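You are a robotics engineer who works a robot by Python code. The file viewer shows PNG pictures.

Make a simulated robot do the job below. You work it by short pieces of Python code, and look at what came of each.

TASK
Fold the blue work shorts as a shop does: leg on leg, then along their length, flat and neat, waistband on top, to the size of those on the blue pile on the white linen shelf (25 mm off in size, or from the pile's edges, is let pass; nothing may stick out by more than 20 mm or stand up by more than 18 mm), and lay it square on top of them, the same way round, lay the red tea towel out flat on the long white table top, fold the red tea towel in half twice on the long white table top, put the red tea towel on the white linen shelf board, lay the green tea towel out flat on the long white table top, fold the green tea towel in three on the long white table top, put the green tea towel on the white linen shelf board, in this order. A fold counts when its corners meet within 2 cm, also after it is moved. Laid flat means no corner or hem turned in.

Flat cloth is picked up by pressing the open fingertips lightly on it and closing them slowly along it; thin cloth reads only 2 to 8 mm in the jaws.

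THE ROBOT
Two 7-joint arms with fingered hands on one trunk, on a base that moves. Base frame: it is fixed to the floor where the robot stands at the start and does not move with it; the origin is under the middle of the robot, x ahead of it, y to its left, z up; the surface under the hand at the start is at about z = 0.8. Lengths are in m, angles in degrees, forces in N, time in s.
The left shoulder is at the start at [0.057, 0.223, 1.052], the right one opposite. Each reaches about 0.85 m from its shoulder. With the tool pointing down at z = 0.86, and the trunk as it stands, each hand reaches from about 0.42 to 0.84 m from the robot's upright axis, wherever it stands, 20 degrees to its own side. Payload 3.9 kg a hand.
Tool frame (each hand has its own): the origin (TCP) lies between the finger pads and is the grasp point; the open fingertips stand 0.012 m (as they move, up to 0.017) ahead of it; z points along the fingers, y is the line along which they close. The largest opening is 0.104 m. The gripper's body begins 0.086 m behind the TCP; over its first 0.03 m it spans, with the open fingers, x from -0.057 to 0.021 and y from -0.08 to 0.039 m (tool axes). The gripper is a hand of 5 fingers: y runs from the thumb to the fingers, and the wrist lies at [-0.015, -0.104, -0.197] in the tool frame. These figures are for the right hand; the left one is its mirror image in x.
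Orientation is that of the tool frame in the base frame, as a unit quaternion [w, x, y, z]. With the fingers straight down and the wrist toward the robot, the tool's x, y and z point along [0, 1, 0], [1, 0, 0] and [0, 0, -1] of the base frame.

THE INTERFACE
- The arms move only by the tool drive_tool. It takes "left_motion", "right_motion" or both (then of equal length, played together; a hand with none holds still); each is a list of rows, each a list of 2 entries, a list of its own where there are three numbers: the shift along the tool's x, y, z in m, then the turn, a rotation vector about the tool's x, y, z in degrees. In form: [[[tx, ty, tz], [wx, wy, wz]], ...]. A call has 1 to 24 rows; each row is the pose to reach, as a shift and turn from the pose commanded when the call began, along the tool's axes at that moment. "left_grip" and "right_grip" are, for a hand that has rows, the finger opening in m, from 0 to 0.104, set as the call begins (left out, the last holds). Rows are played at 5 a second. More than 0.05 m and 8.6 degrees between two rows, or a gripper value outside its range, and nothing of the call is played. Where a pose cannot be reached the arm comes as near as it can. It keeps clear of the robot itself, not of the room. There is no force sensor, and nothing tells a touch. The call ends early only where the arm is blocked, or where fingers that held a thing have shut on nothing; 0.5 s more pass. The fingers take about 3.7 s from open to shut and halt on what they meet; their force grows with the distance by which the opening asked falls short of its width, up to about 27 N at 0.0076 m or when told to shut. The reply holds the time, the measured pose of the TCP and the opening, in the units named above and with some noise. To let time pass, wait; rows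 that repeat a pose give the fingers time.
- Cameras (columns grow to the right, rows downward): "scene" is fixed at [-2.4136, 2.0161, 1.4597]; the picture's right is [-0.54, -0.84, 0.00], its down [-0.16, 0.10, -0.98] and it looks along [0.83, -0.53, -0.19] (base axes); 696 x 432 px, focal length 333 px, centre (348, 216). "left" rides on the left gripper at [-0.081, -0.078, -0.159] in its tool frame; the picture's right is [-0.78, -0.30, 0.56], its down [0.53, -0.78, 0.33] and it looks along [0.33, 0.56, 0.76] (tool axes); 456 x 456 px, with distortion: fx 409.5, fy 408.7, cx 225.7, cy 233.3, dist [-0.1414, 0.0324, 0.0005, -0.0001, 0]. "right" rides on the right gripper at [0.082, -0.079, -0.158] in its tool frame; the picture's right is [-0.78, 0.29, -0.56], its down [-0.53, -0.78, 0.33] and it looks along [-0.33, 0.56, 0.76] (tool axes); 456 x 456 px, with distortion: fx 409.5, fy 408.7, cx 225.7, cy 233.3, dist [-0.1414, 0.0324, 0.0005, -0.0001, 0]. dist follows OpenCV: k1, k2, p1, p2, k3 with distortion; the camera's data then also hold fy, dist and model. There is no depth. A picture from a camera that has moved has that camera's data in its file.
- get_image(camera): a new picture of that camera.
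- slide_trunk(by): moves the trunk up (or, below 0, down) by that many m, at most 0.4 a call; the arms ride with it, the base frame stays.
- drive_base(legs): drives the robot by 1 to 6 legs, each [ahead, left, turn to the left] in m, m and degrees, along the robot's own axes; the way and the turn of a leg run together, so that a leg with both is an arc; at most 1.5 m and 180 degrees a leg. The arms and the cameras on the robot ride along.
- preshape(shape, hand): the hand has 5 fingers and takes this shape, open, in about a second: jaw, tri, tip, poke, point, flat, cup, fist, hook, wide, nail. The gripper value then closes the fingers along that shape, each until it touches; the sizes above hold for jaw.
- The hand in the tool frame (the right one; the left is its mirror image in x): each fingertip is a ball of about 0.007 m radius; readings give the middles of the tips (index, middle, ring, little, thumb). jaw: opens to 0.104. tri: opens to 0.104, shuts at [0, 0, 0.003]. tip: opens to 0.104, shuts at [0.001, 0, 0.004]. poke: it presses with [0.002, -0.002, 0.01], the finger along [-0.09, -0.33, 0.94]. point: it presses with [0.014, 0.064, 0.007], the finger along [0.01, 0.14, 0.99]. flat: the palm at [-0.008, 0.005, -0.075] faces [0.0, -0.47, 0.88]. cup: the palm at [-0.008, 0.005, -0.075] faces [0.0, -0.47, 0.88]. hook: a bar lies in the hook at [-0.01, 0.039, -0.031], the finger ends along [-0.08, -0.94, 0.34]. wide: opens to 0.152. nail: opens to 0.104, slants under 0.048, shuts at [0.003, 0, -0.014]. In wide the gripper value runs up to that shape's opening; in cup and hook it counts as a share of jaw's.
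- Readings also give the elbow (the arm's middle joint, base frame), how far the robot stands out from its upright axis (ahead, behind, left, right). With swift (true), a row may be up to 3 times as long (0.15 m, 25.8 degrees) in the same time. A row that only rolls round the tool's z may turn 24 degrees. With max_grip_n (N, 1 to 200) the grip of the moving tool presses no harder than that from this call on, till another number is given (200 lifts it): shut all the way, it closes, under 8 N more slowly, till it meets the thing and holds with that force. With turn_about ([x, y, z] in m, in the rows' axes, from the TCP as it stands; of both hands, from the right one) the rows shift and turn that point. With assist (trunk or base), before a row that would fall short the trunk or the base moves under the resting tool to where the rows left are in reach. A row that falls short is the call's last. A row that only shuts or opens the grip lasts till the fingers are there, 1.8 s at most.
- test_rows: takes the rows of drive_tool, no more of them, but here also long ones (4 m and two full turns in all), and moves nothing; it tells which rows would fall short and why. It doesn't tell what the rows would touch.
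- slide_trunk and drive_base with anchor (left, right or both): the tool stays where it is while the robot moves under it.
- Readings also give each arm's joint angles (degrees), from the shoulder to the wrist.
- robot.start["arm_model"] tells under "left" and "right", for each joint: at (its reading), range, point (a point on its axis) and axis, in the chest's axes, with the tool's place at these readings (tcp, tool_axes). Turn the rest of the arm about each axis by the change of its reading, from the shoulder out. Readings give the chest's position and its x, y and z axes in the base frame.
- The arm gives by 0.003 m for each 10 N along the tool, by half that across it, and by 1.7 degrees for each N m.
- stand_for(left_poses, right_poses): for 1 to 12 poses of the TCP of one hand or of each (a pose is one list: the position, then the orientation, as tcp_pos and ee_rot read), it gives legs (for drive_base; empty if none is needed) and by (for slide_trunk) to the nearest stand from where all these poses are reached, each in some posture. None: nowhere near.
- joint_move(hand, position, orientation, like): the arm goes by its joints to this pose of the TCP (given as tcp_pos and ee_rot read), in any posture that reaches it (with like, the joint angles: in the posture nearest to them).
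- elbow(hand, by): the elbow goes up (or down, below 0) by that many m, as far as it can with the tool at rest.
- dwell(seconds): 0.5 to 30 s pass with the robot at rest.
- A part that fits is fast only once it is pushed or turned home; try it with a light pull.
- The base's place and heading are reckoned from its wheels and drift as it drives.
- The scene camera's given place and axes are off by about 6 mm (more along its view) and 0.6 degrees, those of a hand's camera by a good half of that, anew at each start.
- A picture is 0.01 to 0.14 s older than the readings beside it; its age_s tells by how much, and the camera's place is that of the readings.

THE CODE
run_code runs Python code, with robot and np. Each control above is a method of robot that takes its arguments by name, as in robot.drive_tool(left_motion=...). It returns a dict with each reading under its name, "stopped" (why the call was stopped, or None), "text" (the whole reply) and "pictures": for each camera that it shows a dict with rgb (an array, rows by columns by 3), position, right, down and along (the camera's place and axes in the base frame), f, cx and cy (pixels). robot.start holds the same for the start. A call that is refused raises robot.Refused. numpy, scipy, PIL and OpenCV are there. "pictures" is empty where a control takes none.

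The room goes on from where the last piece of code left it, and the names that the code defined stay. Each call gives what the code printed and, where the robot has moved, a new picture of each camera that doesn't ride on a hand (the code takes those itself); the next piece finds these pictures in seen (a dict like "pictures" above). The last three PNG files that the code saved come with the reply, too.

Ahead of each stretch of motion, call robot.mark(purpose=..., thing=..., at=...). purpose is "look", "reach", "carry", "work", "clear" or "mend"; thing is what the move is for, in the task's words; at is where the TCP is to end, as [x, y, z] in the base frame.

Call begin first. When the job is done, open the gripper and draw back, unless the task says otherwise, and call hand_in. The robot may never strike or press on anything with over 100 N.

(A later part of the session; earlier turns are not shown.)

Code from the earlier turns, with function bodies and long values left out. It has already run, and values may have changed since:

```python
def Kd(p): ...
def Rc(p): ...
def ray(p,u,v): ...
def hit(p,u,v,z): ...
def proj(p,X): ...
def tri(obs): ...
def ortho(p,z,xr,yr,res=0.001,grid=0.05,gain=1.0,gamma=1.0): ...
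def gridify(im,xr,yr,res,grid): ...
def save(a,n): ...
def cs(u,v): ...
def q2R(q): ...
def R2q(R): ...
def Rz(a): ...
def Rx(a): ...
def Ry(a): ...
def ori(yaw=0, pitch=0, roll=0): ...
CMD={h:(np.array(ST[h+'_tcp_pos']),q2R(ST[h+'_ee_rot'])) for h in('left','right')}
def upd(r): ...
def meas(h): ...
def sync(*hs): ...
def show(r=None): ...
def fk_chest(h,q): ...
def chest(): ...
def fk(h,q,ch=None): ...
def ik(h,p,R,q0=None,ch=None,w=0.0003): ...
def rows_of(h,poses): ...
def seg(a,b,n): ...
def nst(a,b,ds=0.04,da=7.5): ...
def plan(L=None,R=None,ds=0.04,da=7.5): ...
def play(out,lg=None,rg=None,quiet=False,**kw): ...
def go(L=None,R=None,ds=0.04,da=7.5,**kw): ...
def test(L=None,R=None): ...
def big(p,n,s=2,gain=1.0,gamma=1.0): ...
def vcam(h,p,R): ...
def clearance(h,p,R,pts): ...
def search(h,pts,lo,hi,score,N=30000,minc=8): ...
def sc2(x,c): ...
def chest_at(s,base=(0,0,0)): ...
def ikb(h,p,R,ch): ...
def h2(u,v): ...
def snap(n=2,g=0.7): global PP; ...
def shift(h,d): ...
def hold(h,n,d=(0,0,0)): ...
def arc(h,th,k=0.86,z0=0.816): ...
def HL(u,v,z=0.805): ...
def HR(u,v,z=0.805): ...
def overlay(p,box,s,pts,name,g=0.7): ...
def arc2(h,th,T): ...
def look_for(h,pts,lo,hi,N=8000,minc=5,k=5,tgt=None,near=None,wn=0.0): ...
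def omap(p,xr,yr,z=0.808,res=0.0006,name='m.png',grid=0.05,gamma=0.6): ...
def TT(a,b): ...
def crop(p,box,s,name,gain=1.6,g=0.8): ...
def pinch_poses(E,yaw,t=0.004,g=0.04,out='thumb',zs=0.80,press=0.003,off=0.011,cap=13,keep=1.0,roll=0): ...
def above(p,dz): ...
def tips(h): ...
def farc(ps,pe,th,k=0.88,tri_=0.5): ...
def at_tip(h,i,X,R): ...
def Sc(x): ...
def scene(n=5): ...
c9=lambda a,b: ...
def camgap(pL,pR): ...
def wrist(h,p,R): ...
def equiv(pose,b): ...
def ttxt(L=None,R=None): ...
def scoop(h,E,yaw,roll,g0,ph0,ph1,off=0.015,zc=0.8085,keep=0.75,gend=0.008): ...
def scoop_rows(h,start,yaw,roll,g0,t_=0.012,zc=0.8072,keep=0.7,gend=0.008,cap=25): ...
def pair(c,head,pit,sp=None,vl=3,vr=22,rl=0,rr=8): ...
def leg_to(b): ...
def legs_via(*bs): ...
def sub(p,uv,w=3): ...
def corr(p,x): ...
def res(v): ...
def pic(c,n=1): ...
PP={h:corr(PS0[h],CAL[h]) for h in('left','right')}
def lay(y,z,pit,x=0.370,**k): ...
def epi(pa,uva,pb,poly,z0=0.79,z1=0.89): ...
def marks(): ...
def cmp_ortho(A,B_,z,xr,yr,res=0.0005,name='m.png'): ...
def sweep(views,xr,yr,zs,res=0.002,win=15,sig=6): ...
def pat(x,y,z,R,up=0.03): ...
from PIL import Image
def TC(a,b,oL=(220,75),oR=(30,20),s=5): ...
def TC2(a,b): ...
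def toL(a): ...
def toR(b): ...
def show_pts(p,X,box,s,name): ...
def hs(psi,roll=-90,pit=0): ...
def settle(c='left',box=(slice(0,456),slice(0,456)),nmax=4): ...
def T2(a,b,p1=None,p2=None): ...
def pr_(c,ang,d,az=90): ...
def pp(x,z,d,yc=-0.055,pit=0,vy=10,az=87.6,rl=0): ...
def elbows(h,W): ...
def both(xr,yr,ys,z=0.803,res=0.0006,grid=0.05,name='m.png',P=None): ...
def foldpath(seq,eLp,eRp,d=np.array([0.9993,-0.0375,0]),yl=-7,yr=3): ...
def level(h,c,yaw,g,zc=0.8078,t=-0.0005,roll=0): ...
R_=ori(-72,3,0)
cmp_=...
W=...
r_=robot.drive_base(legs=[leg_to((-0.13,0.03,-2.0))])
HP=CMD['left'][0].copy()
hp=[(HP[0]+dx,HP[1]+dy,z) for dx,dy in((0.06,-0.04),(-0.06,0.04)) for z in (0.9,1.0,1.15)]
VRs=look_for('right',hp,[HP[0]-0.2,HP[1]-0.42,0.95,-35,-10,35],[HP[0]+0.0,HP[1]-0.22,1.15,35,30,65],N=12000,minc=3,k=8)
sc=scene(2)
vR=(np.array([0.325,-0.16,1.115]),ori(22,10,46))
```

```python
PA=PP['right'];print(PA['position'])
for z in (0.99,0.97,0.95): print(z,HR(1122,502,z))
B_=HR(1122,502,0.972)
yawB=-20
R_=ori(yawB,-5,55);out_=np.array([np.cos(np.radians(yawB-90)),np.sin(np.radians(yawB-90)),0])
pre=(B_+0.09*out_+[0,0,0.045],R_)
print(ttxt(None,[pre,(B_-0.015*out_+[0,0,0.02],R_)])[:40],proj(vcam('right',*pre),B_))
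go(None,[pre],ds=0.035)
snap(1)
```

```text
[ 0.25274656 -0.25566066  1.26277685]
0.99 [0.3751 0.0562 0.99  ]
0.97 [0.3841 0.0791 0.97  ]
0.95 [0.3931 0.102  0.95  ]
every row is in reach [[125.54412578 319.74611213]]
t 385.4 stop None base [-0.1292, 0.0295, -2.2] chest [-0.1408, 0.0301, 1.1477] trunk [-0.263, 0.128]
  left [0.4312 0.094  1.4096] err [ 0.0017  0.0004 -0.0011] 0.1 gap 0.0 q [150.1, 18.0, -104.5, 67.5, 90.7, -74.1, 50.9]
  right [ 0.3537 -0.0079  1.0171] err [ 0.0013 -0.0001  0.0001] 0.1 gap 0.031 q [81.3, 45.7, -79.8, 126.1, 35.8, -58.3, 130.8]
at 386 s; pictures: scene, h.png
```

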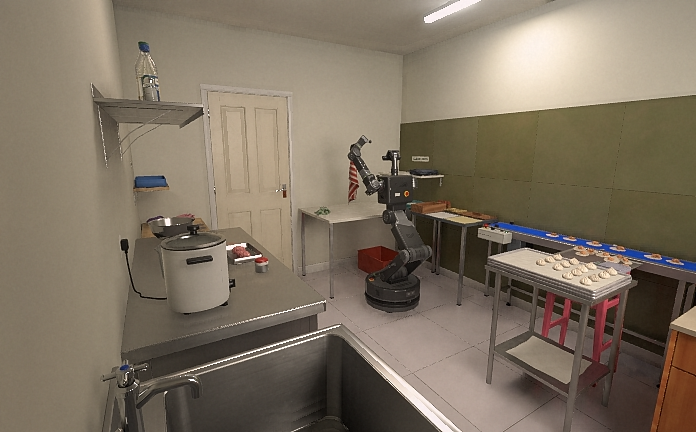

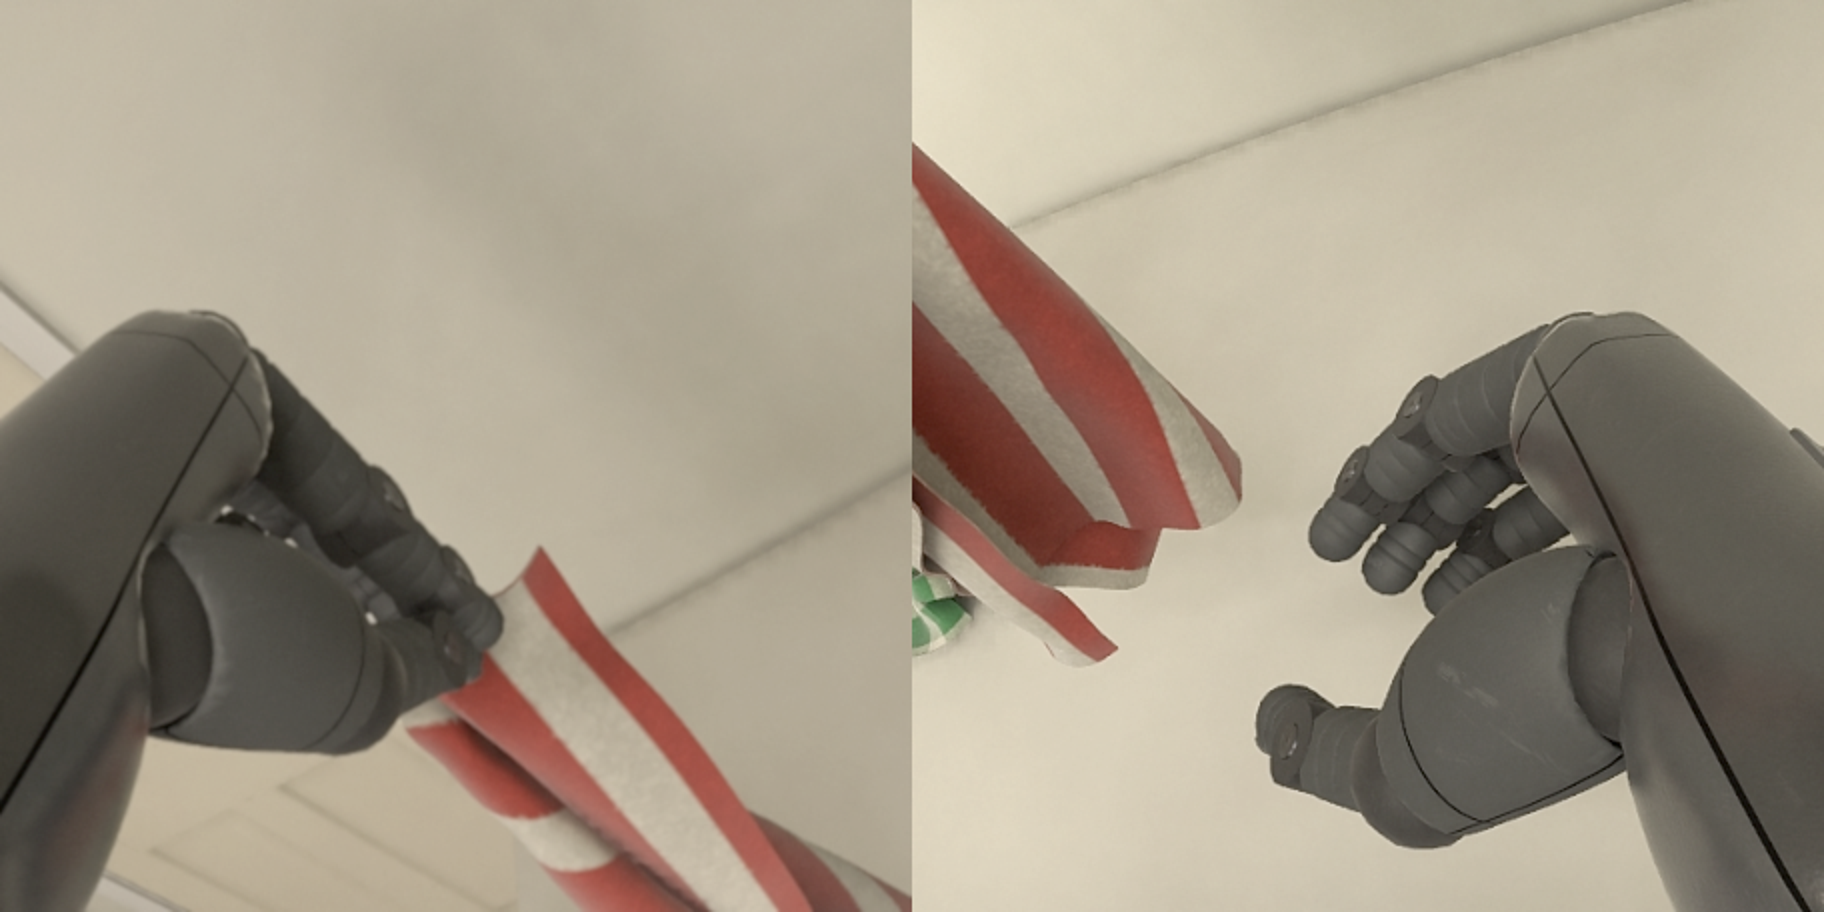

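```python
PB=PP['right']
def T2r(a,b):
    X,e=tri([(PA,*h2(a[0]-912,a[1])),(PB,*h2(b[0]-912,b[1]))]);return X.round(4),e
print('B',T2r((1122,502),(1118,650)))
print('B rw',T2r((1112,500),(1097,662)))
print('w/r',T2r((1117,462),(1046,645)))
print('r/w2',T2r((1120,455),(1040,570)))
print('valley',T2r((1145,437),(1040,567)))
print('pleat',T2r((1222,487),(1200,529)))
crop(PA,(60,180,200,270),8,'c1.png',gain=1.2);crop(PB,(0,230,140,350),8,'c2.png',gain=1.2)
```

```text
B (array([0.3918, 0.0993, 0.952 ]), [0.0004, 0.0004])
B rw (array([0.3913, 0.1114, 0.9473]), [0.0004, 0.0004])
w/r (array([0.4187, 0.1556, 0.9297]), [0.0049, 0.0049])
r/w2 (array([0.4104, 0.1138, 0.9757]), [0.0056, 0.0056])
valley (array([0.4477, 0.1565, 0.9364]), [0.0002, 0.0002])
pleat (array([0.4483, 0.0798, 0.9315]), [0.0012, 0.0012])
at 386 s; pictures: c1.png, c2.png
```

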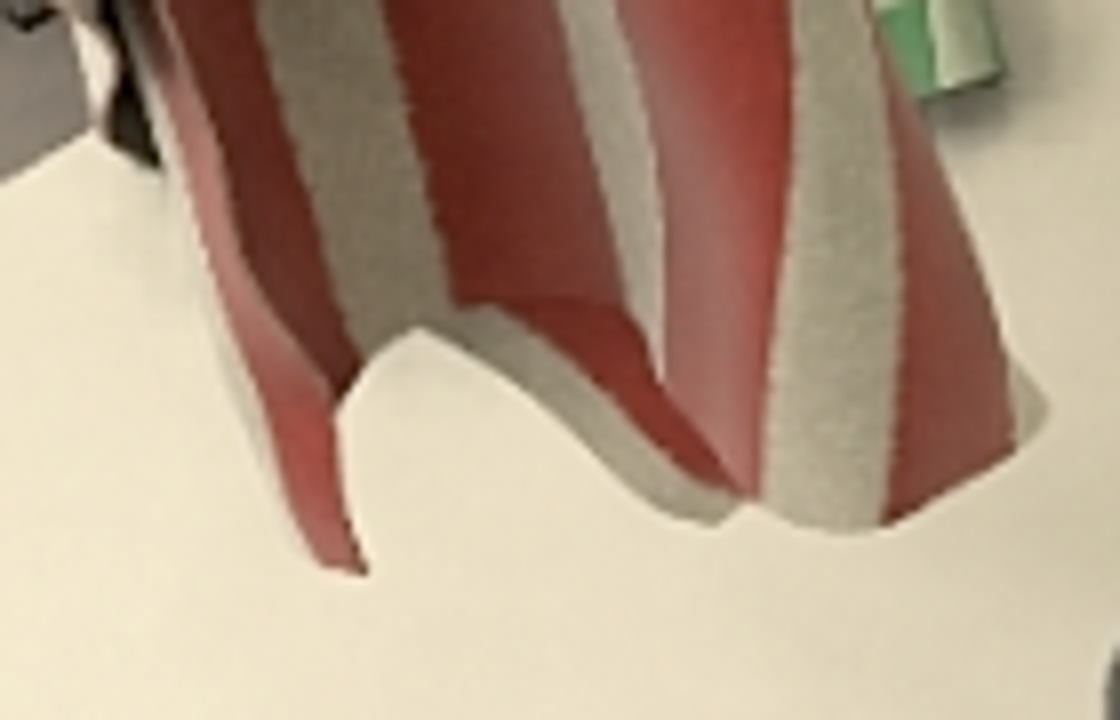

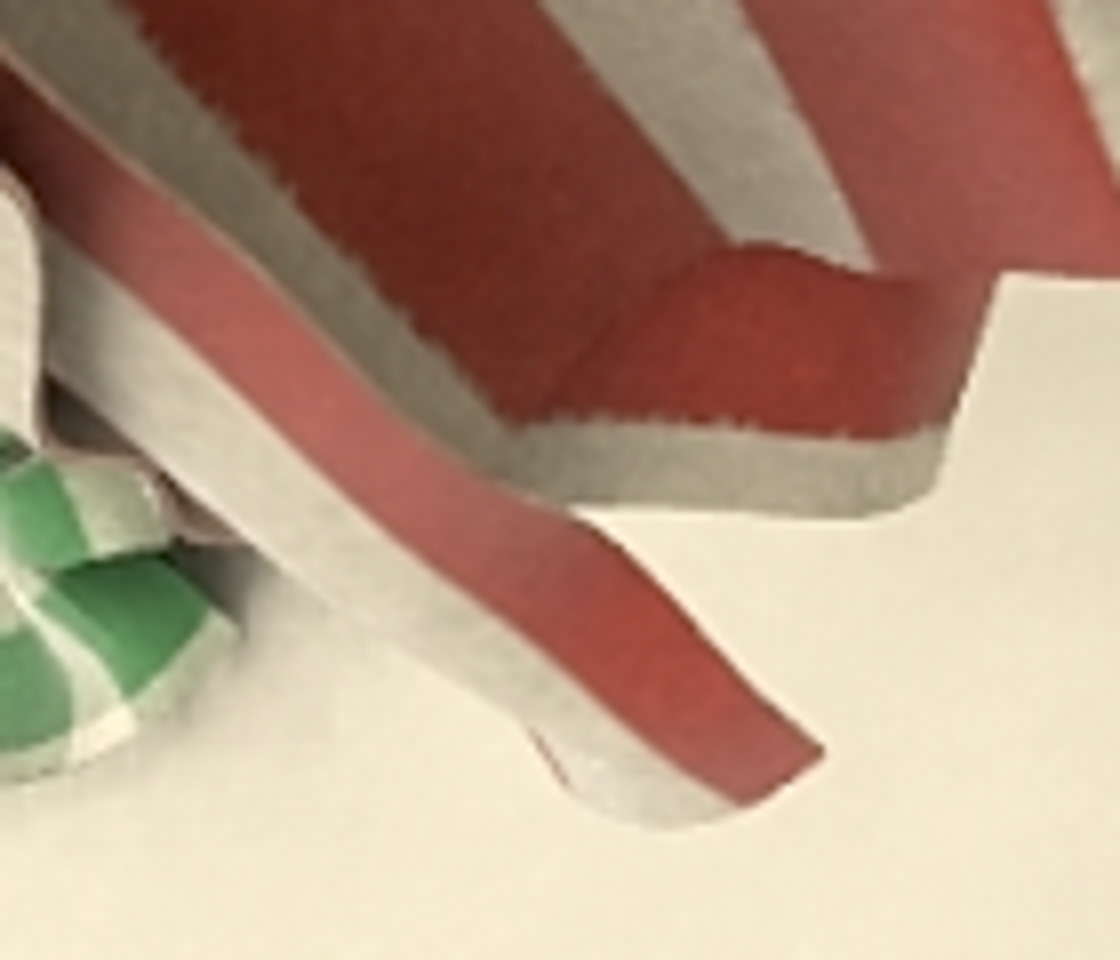

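```python
G=np.array([0.396,0.115,0.969])
print(ttxt(None,[(G+0.04*out_+[0,0,0.008],R_),(G,R_)])[:40])
go(None,[(G+0.04*out_+[0,0,0.008],R_),(G,R_)],ds=[0.03,0.015])
snap(1)
```

```text
every row is in reach
t 389.6 stop None base [-0.1292, 0.0295, -2.2] chest [-0.141, 0.0305, 1.1488] trunk [-0.263, 0.128]
  left [0.4312 0.0946 1.4097] err [ 0.0017  0.001  -0.001 ] 0.1 gap 0.0 q [150.1, 18.1, -104.5, 67.7, 90.6, -74.0, 51.1]
  right [0.3965 0.1156 0.9694] err [0.0005 0.0006 0.0004] 0.2 gap 0.031 q [77.4, 21.6, -83.9, 106.8, 24.7, -60.6, 135.7]
at 390 s; pictures: scene, h.png
```

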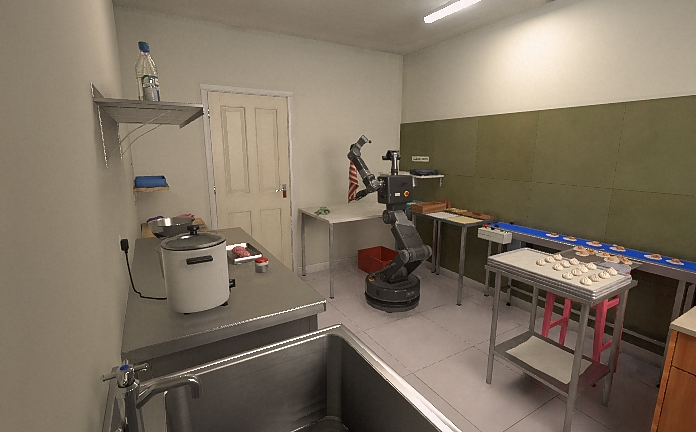

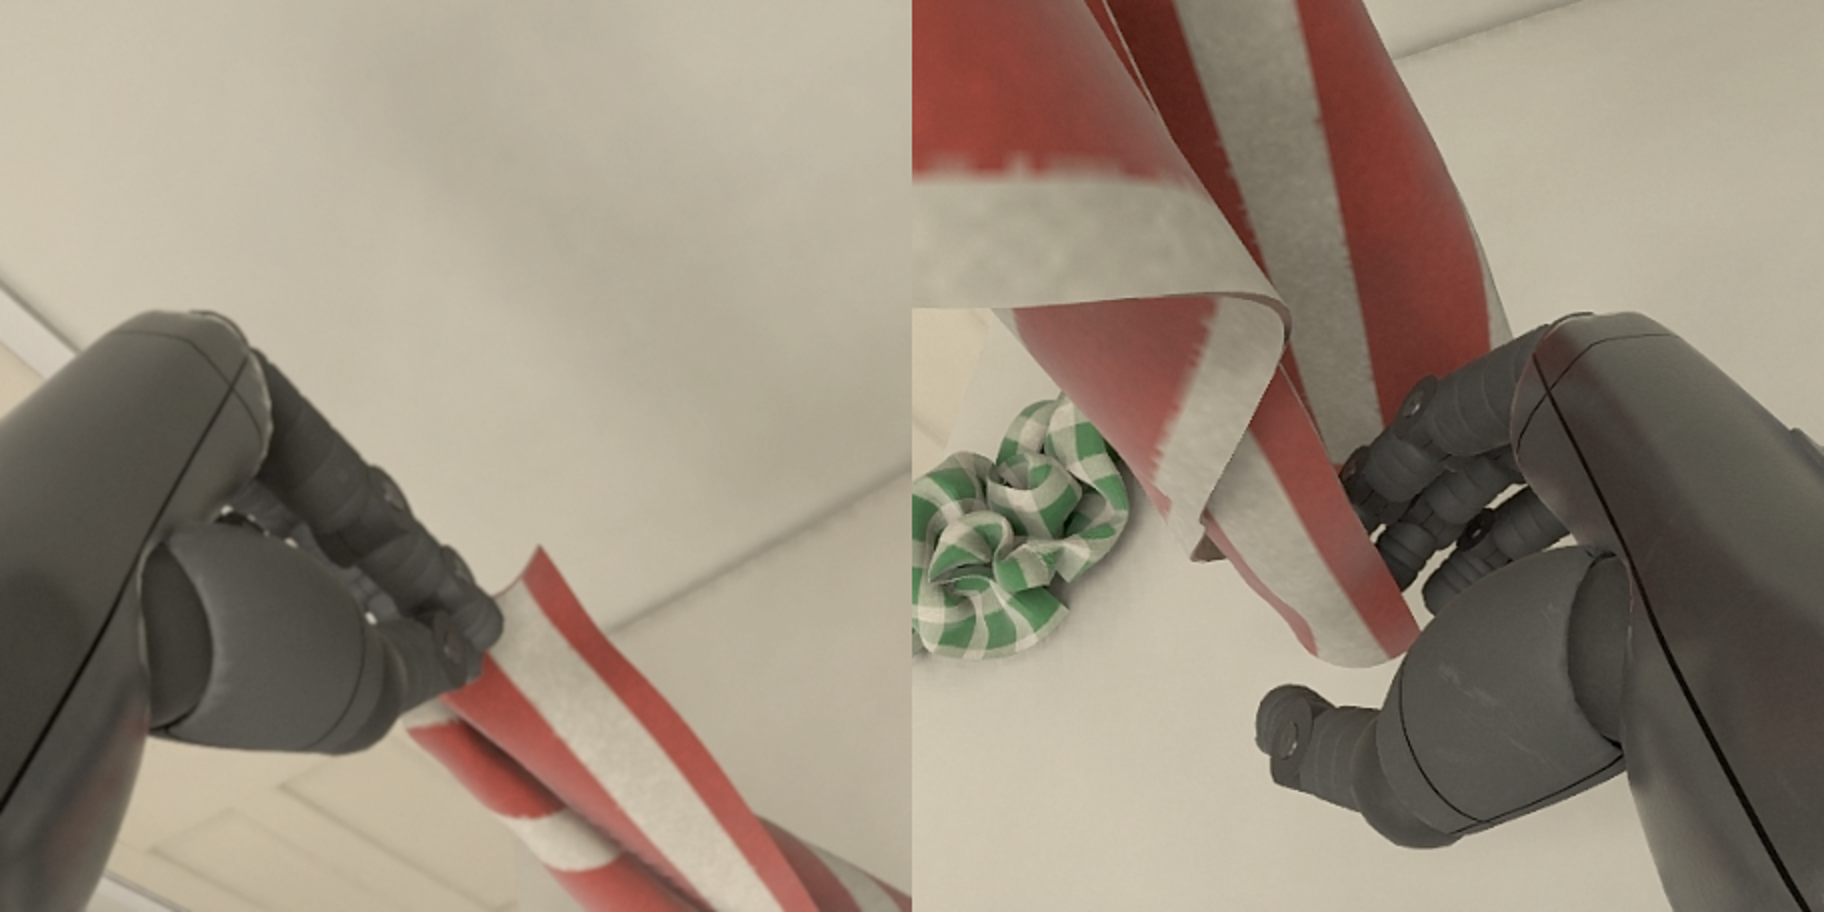

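```python
play({'right':hold('right',6)},rg=0.0,max_grip_n=15,quiet=True)
snap(1);Image.open('h.png').save('h0.png')
WL=[];WR=[]
for c,ang,d,az,oL,oR in [((0.39,0.07,1.19),-58,0.425,88,(0,18,-15),(-12,0,42)),((0.34,0.04,1.17),-28,0.425,88,(-3,8,-35),(-3,-3,22)),((0.27,0.02,1.15),0,0.432,87.6,(-6,-6,-52),(8,-8,5))]:
    a,b=pr_(c,ang,d,az);WL.append((a,ori(*oL)));WR.append((b,ori(*oR)))
print(ttxt(WL,WR)[:300],elbows('right',WR),[ik('left',*w) for w in WL])
```

```text
every row is in reach [[0.117, -0.426, 1.1, 0.0], [0.072, -0.466, 1.153, 0.0], [0.063, -0.466, 1.204, 0.0]] [(array([ 149.,   41., -102.,   84.,   98.,  -71.,   52.]), 0.0, 0.0), (array([ 142.,   64., -102.,  102.,  111.,  -61.,   51.]), 0.0, 0.0), (array([ 138.,   83., -113.,  118.,  122.,  -52.,   49.]), 0.0, 0.0)]
at 393 s; pictures: scene, h.png, h0.png
```

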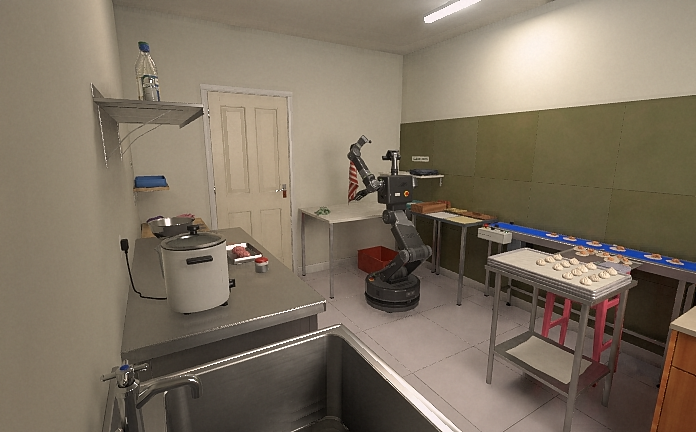

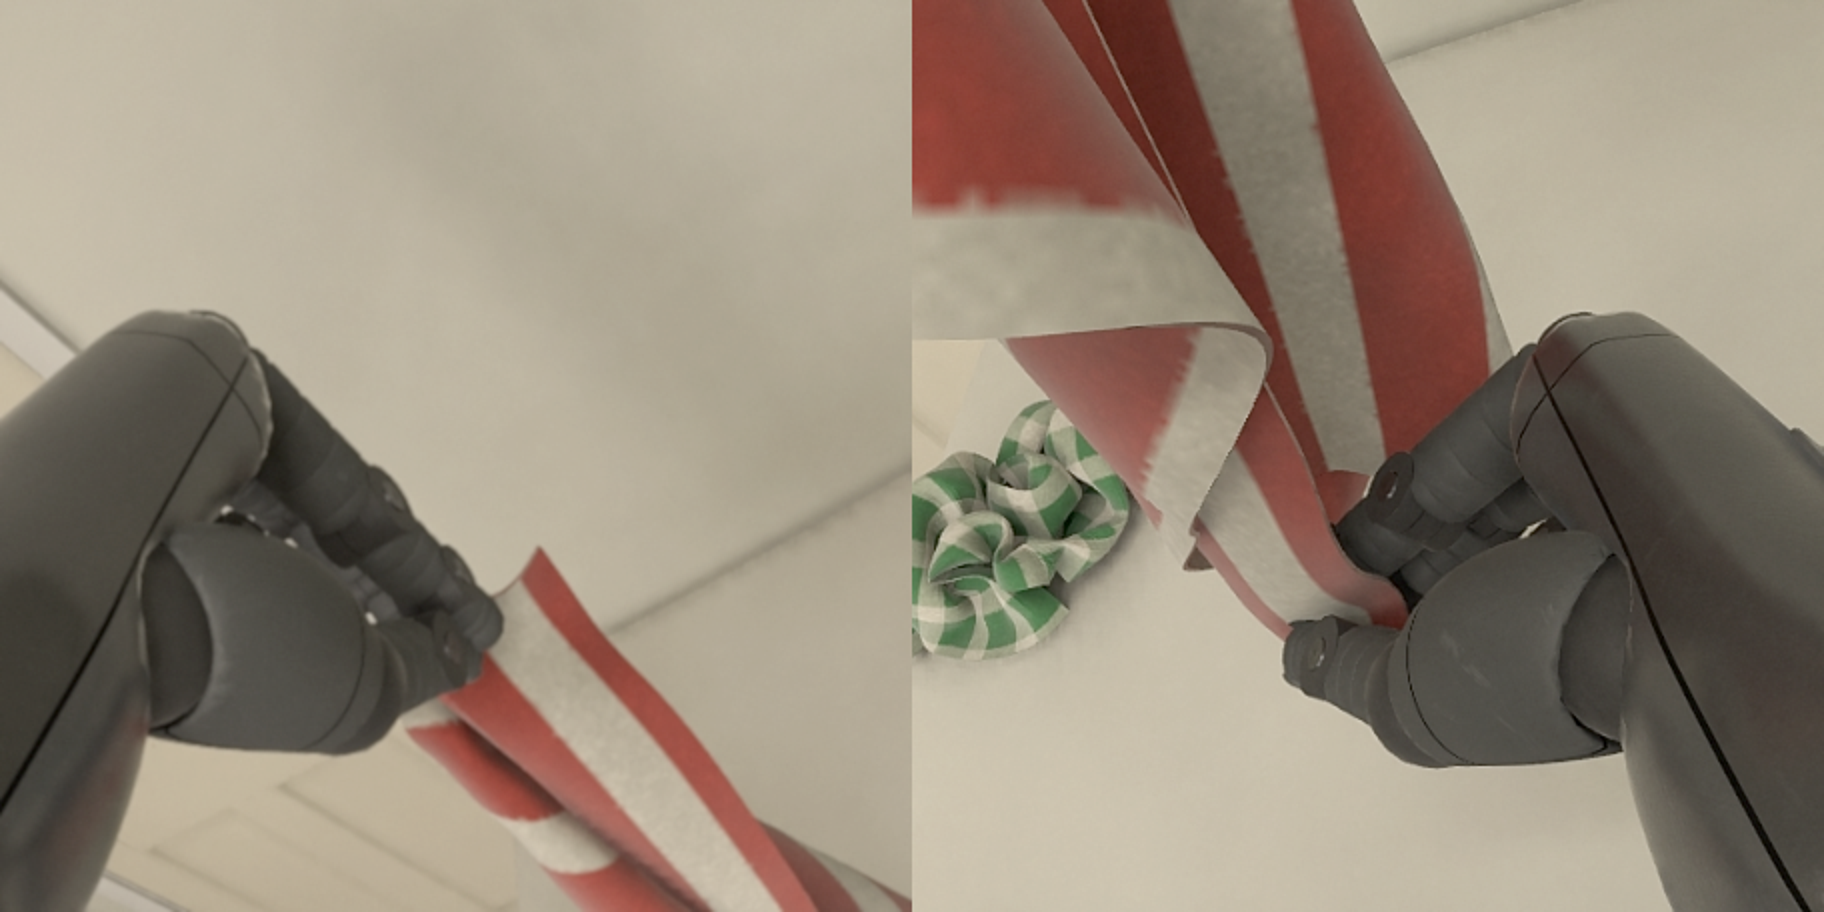

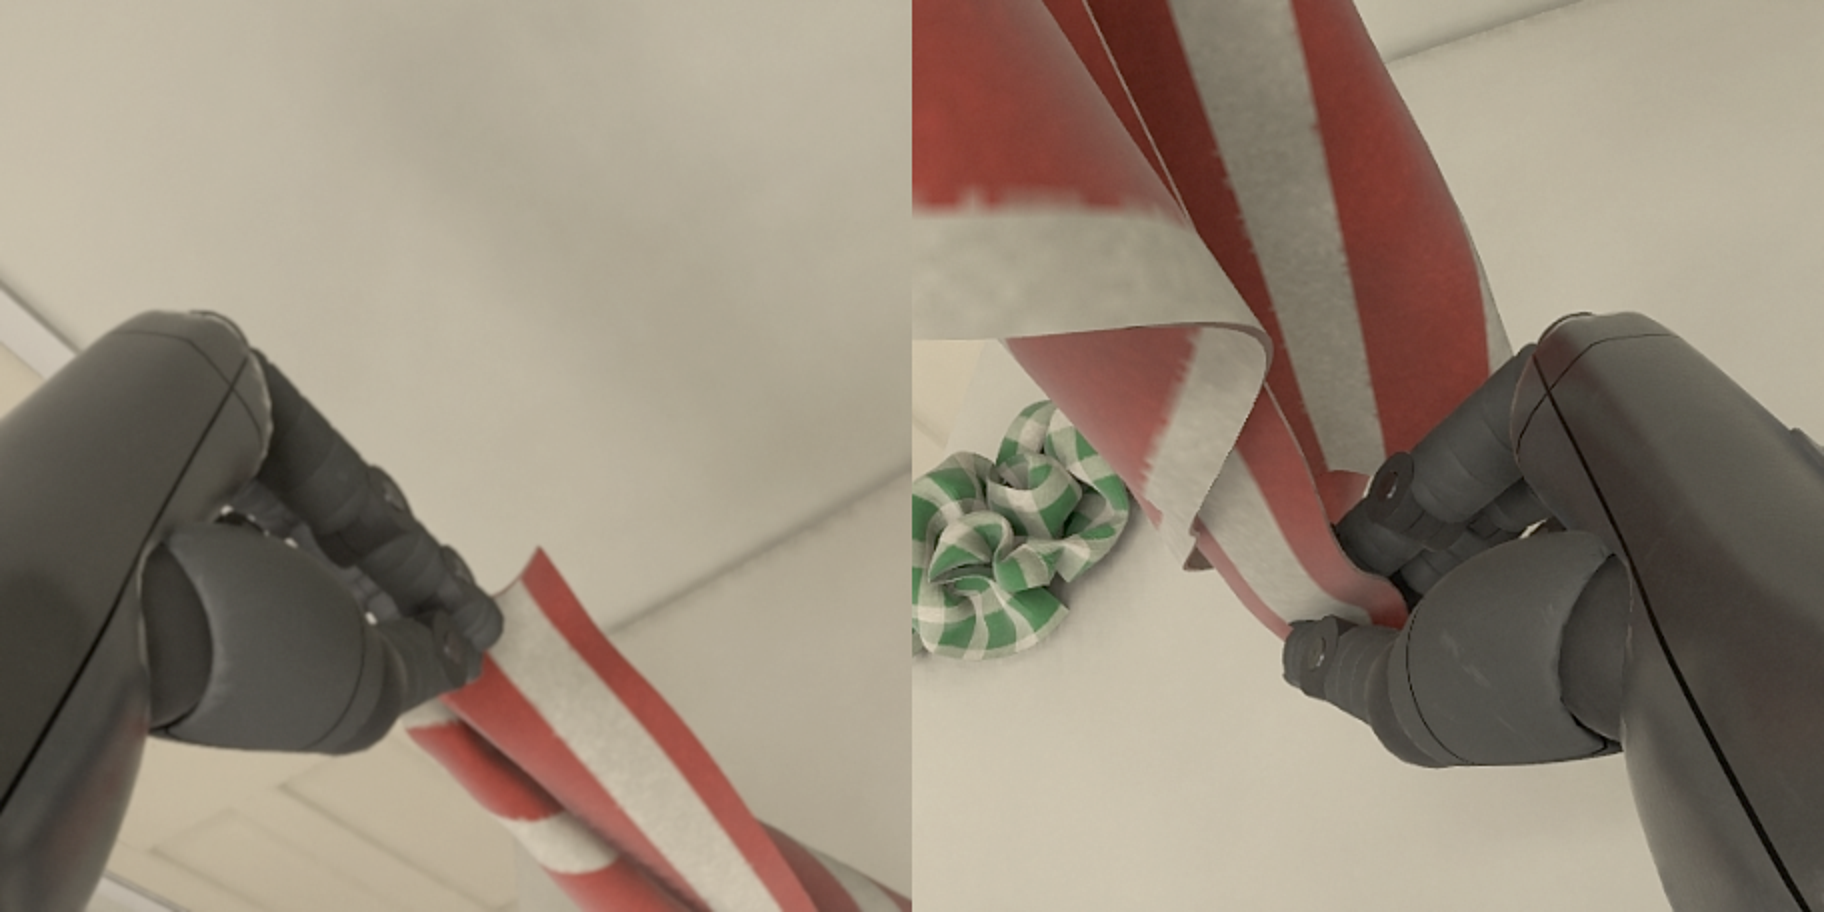

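```python
WL[-1]=(WL[-1][0]+[0,0,-0.018],WL[-1][1])
robot.mark(purpose='work',thing='red tea towel',at=WL[-1][0].round(3).tolist())
go(WL,WR,ds=0.028)
settle('right',nmax=2);snap(1)
sc=scene(1);crop(sc,(320,150,420,230),9,'s.png',gain=1.2)
```

```text
t 397.9 stop None base [-0.1292, 0.0295, -2.2] chest [-0.1424, 0.0308, 1.1489] trunk [-0.263, 0.128]
  left [0.2809 0.2348 1.1314] err [ 0.0019 -0.001  -0.0006] 0.1 gap 0.0 q [124.0, 84.3, -101.5, 119.3, 119.7, -50.9, 49.5]
  right [ 0.2617 -0.1951  1.1494] err [ 0.0007  0.0007 -0.0006] 0.2 gap 0.0 q [120.5, 59.0, -80.6, 115.4, 98.2, -90.5, 50.6]
settle 1 0.708838296398892
at 400 s; pictures: scene, h.png, s.png
```

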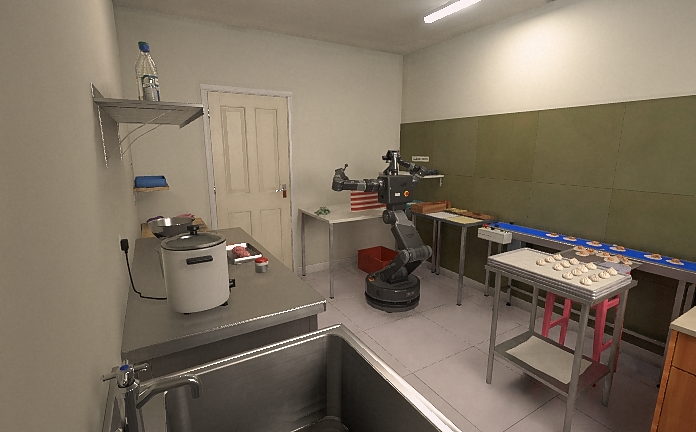

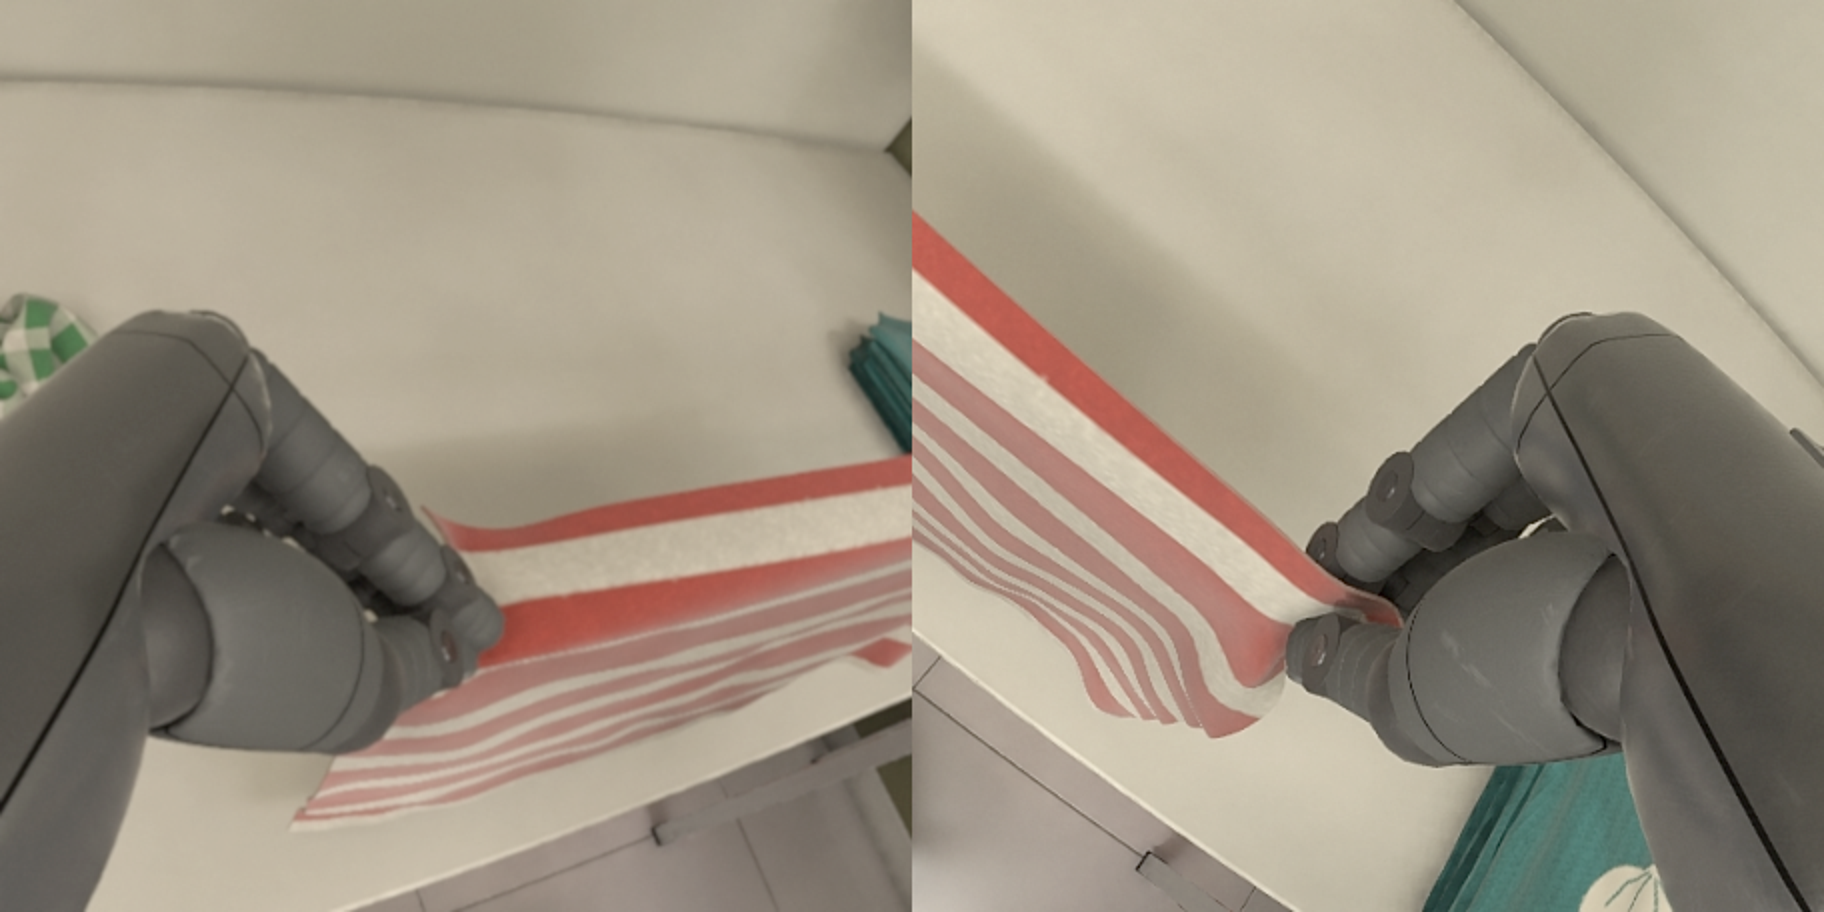

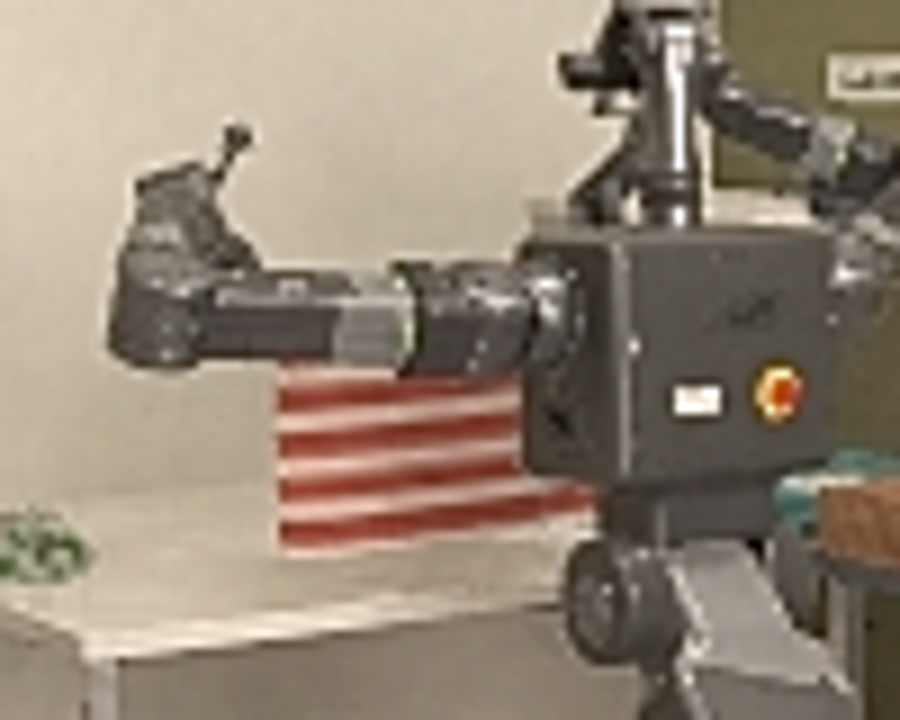

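```python
path=[(0.24,1.115,-8,8,-50),(0.26,1.08,-8,8,-48),(0.325,1.015,-9,7,-46),(0.43,0.915,-11,6,-43),(0.515,0.847,-13,5,-41),(0.555,0.826,-15,5,-40)]
WL=[];WR=[]
for i,(x,z,pit,vy,ro) in enumerate(path):
    f=i/(len(path)-1)
    b=np.array([x-0.009,-0.225,z]);a=np.array([x+0.009-0.024*f,0.208,z-0.018*(1-f)+0.010*f])
    WL.append((a,ori(-2.4-vy,pit,ro)));WR.append((b,ori(-2.4+vy,pit,3)))
print(ttxt(WL,WR)[:200])
go(WL,WR,ds=[0.018,0.02,0.025,0.028,0.025,0.016])
snap(1)
sc=scene(2);crop(sc,(310,170,410,240),10,'s.png',gain=1.2)
```

```text
every row is in reach
t 407.0 stop None base [-0.1292, 0.0295, -2.2] chest [-0.1393, 0.0306, 1.1484] trunk [-0.263, 0.128]
  left [0.5432 0.2066 0.8349] err [ 0.0032 -0.0014 -0.0011] 0.1 gap 0.0 q [81.8, 27.7, -98.2, 33.9, 135.8, -51.4, -0.1]
  right [ 0.547  -0.2243  0.8253] err [ 0.001   0.0007 -0.0007] 0.2 gap 0.0 q [83.8, 18.0, -89.3, 31.0, 86.3, -58.6, 9.8]
at 407 s; pictures: scene, h.png, s.png
```

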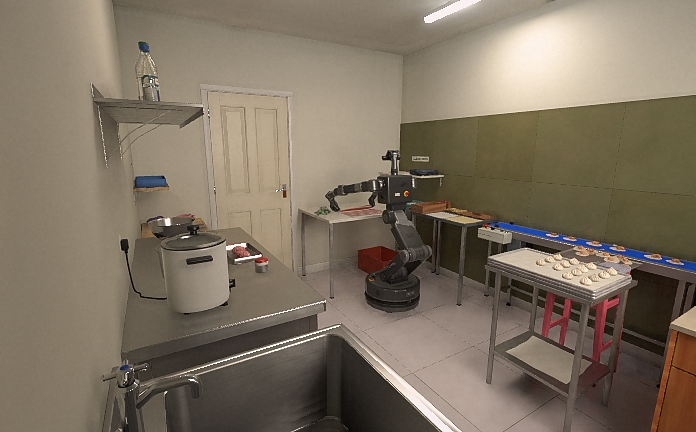

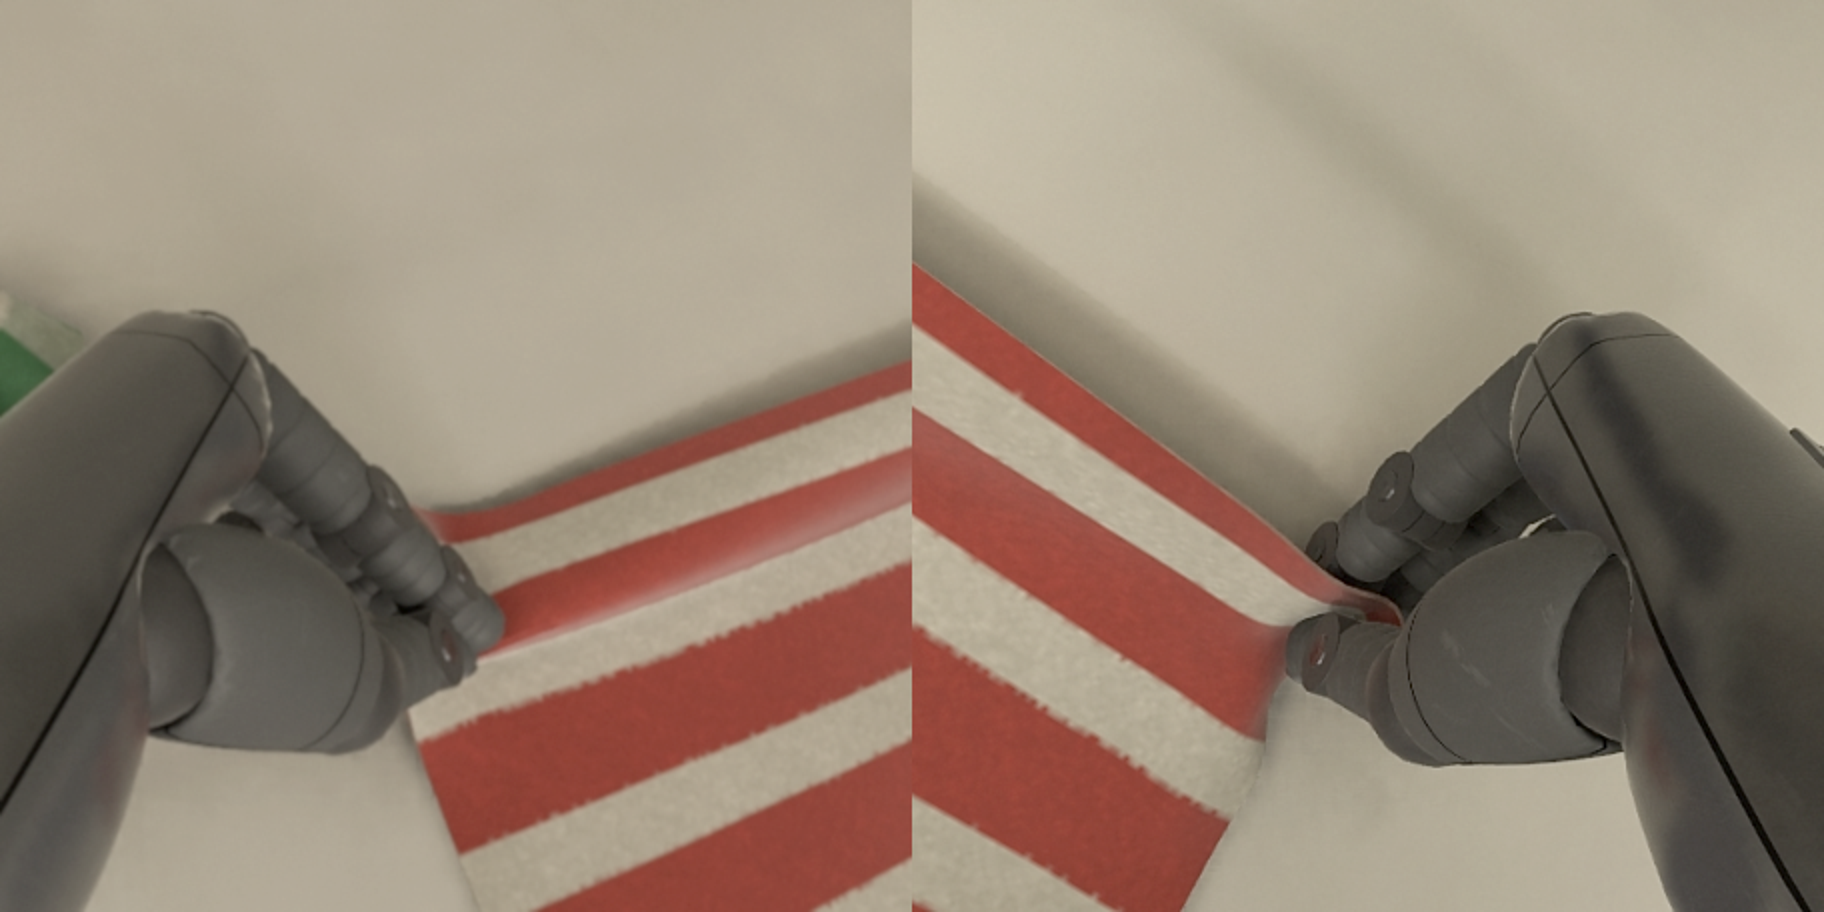

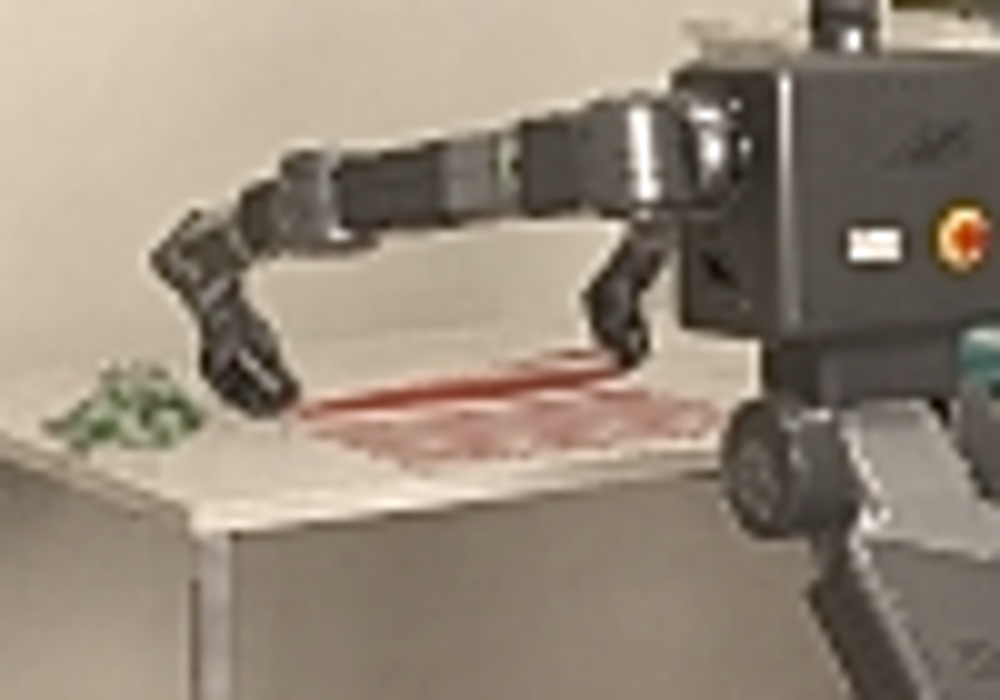

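```python
vL=(np.array([0.43,0.25,1.0]),ori(-10,-26,-15));vR=(np.array([0.415,-0.262,1.0]),ori(6,-26,15))
a=(CMD['left'][0]+[0.008,0.004,0.002],ori(-7,-11,-40));b=(CMD['right'][0]+[0.011,0,-0.002],ori(3,-11,3))
a2=(a[0]+[0,0.012,0.045],ori(-7,-12,-35))
print(ttxt([a,a2,vL],[b,above(b,0.045),vR])[:40])
robot.mark(purpose='clear',thing='red tea towel',at=vL[0].tolist())
play({'left':seg(CMD['left'],a,5)+[a],'right':seg(CMD['right'],b,5)+[b]},lg=0.03,rg=0.03,quiet=True)
go([a2,vL],[above(b,0.045),vR],ds=[0.02,0.04])
snap(4)
both((0.18,0.64),(-0.30,0.28),-0.01,res=0.0005)
```

```text
every row is in reach
t 411.7 stop None base [-0.1292, 0.0295, -2.2] chest [-0.1395, 0.0303, 1.1489] trunk [-0.263, 0.128]
  left [0.4318 0.2483 0.9991] err [ 0.0018 -0.0017 -0.0009] 0.2 gap 0.029 q [117.3, 40.8, -119.1, 73.0, 118.9, -68.4, 24.8]
  right [ 0.4163 -0.2613  0.9991] err [ 0.0013  0.0007 -0.0009] 0.1 gap 0.0307 q [98.8, 45.3, -86.5, 69.6, 99.1, -83.3, 24.3]
at 412 s; pictures: scene, h.png, m.png
```

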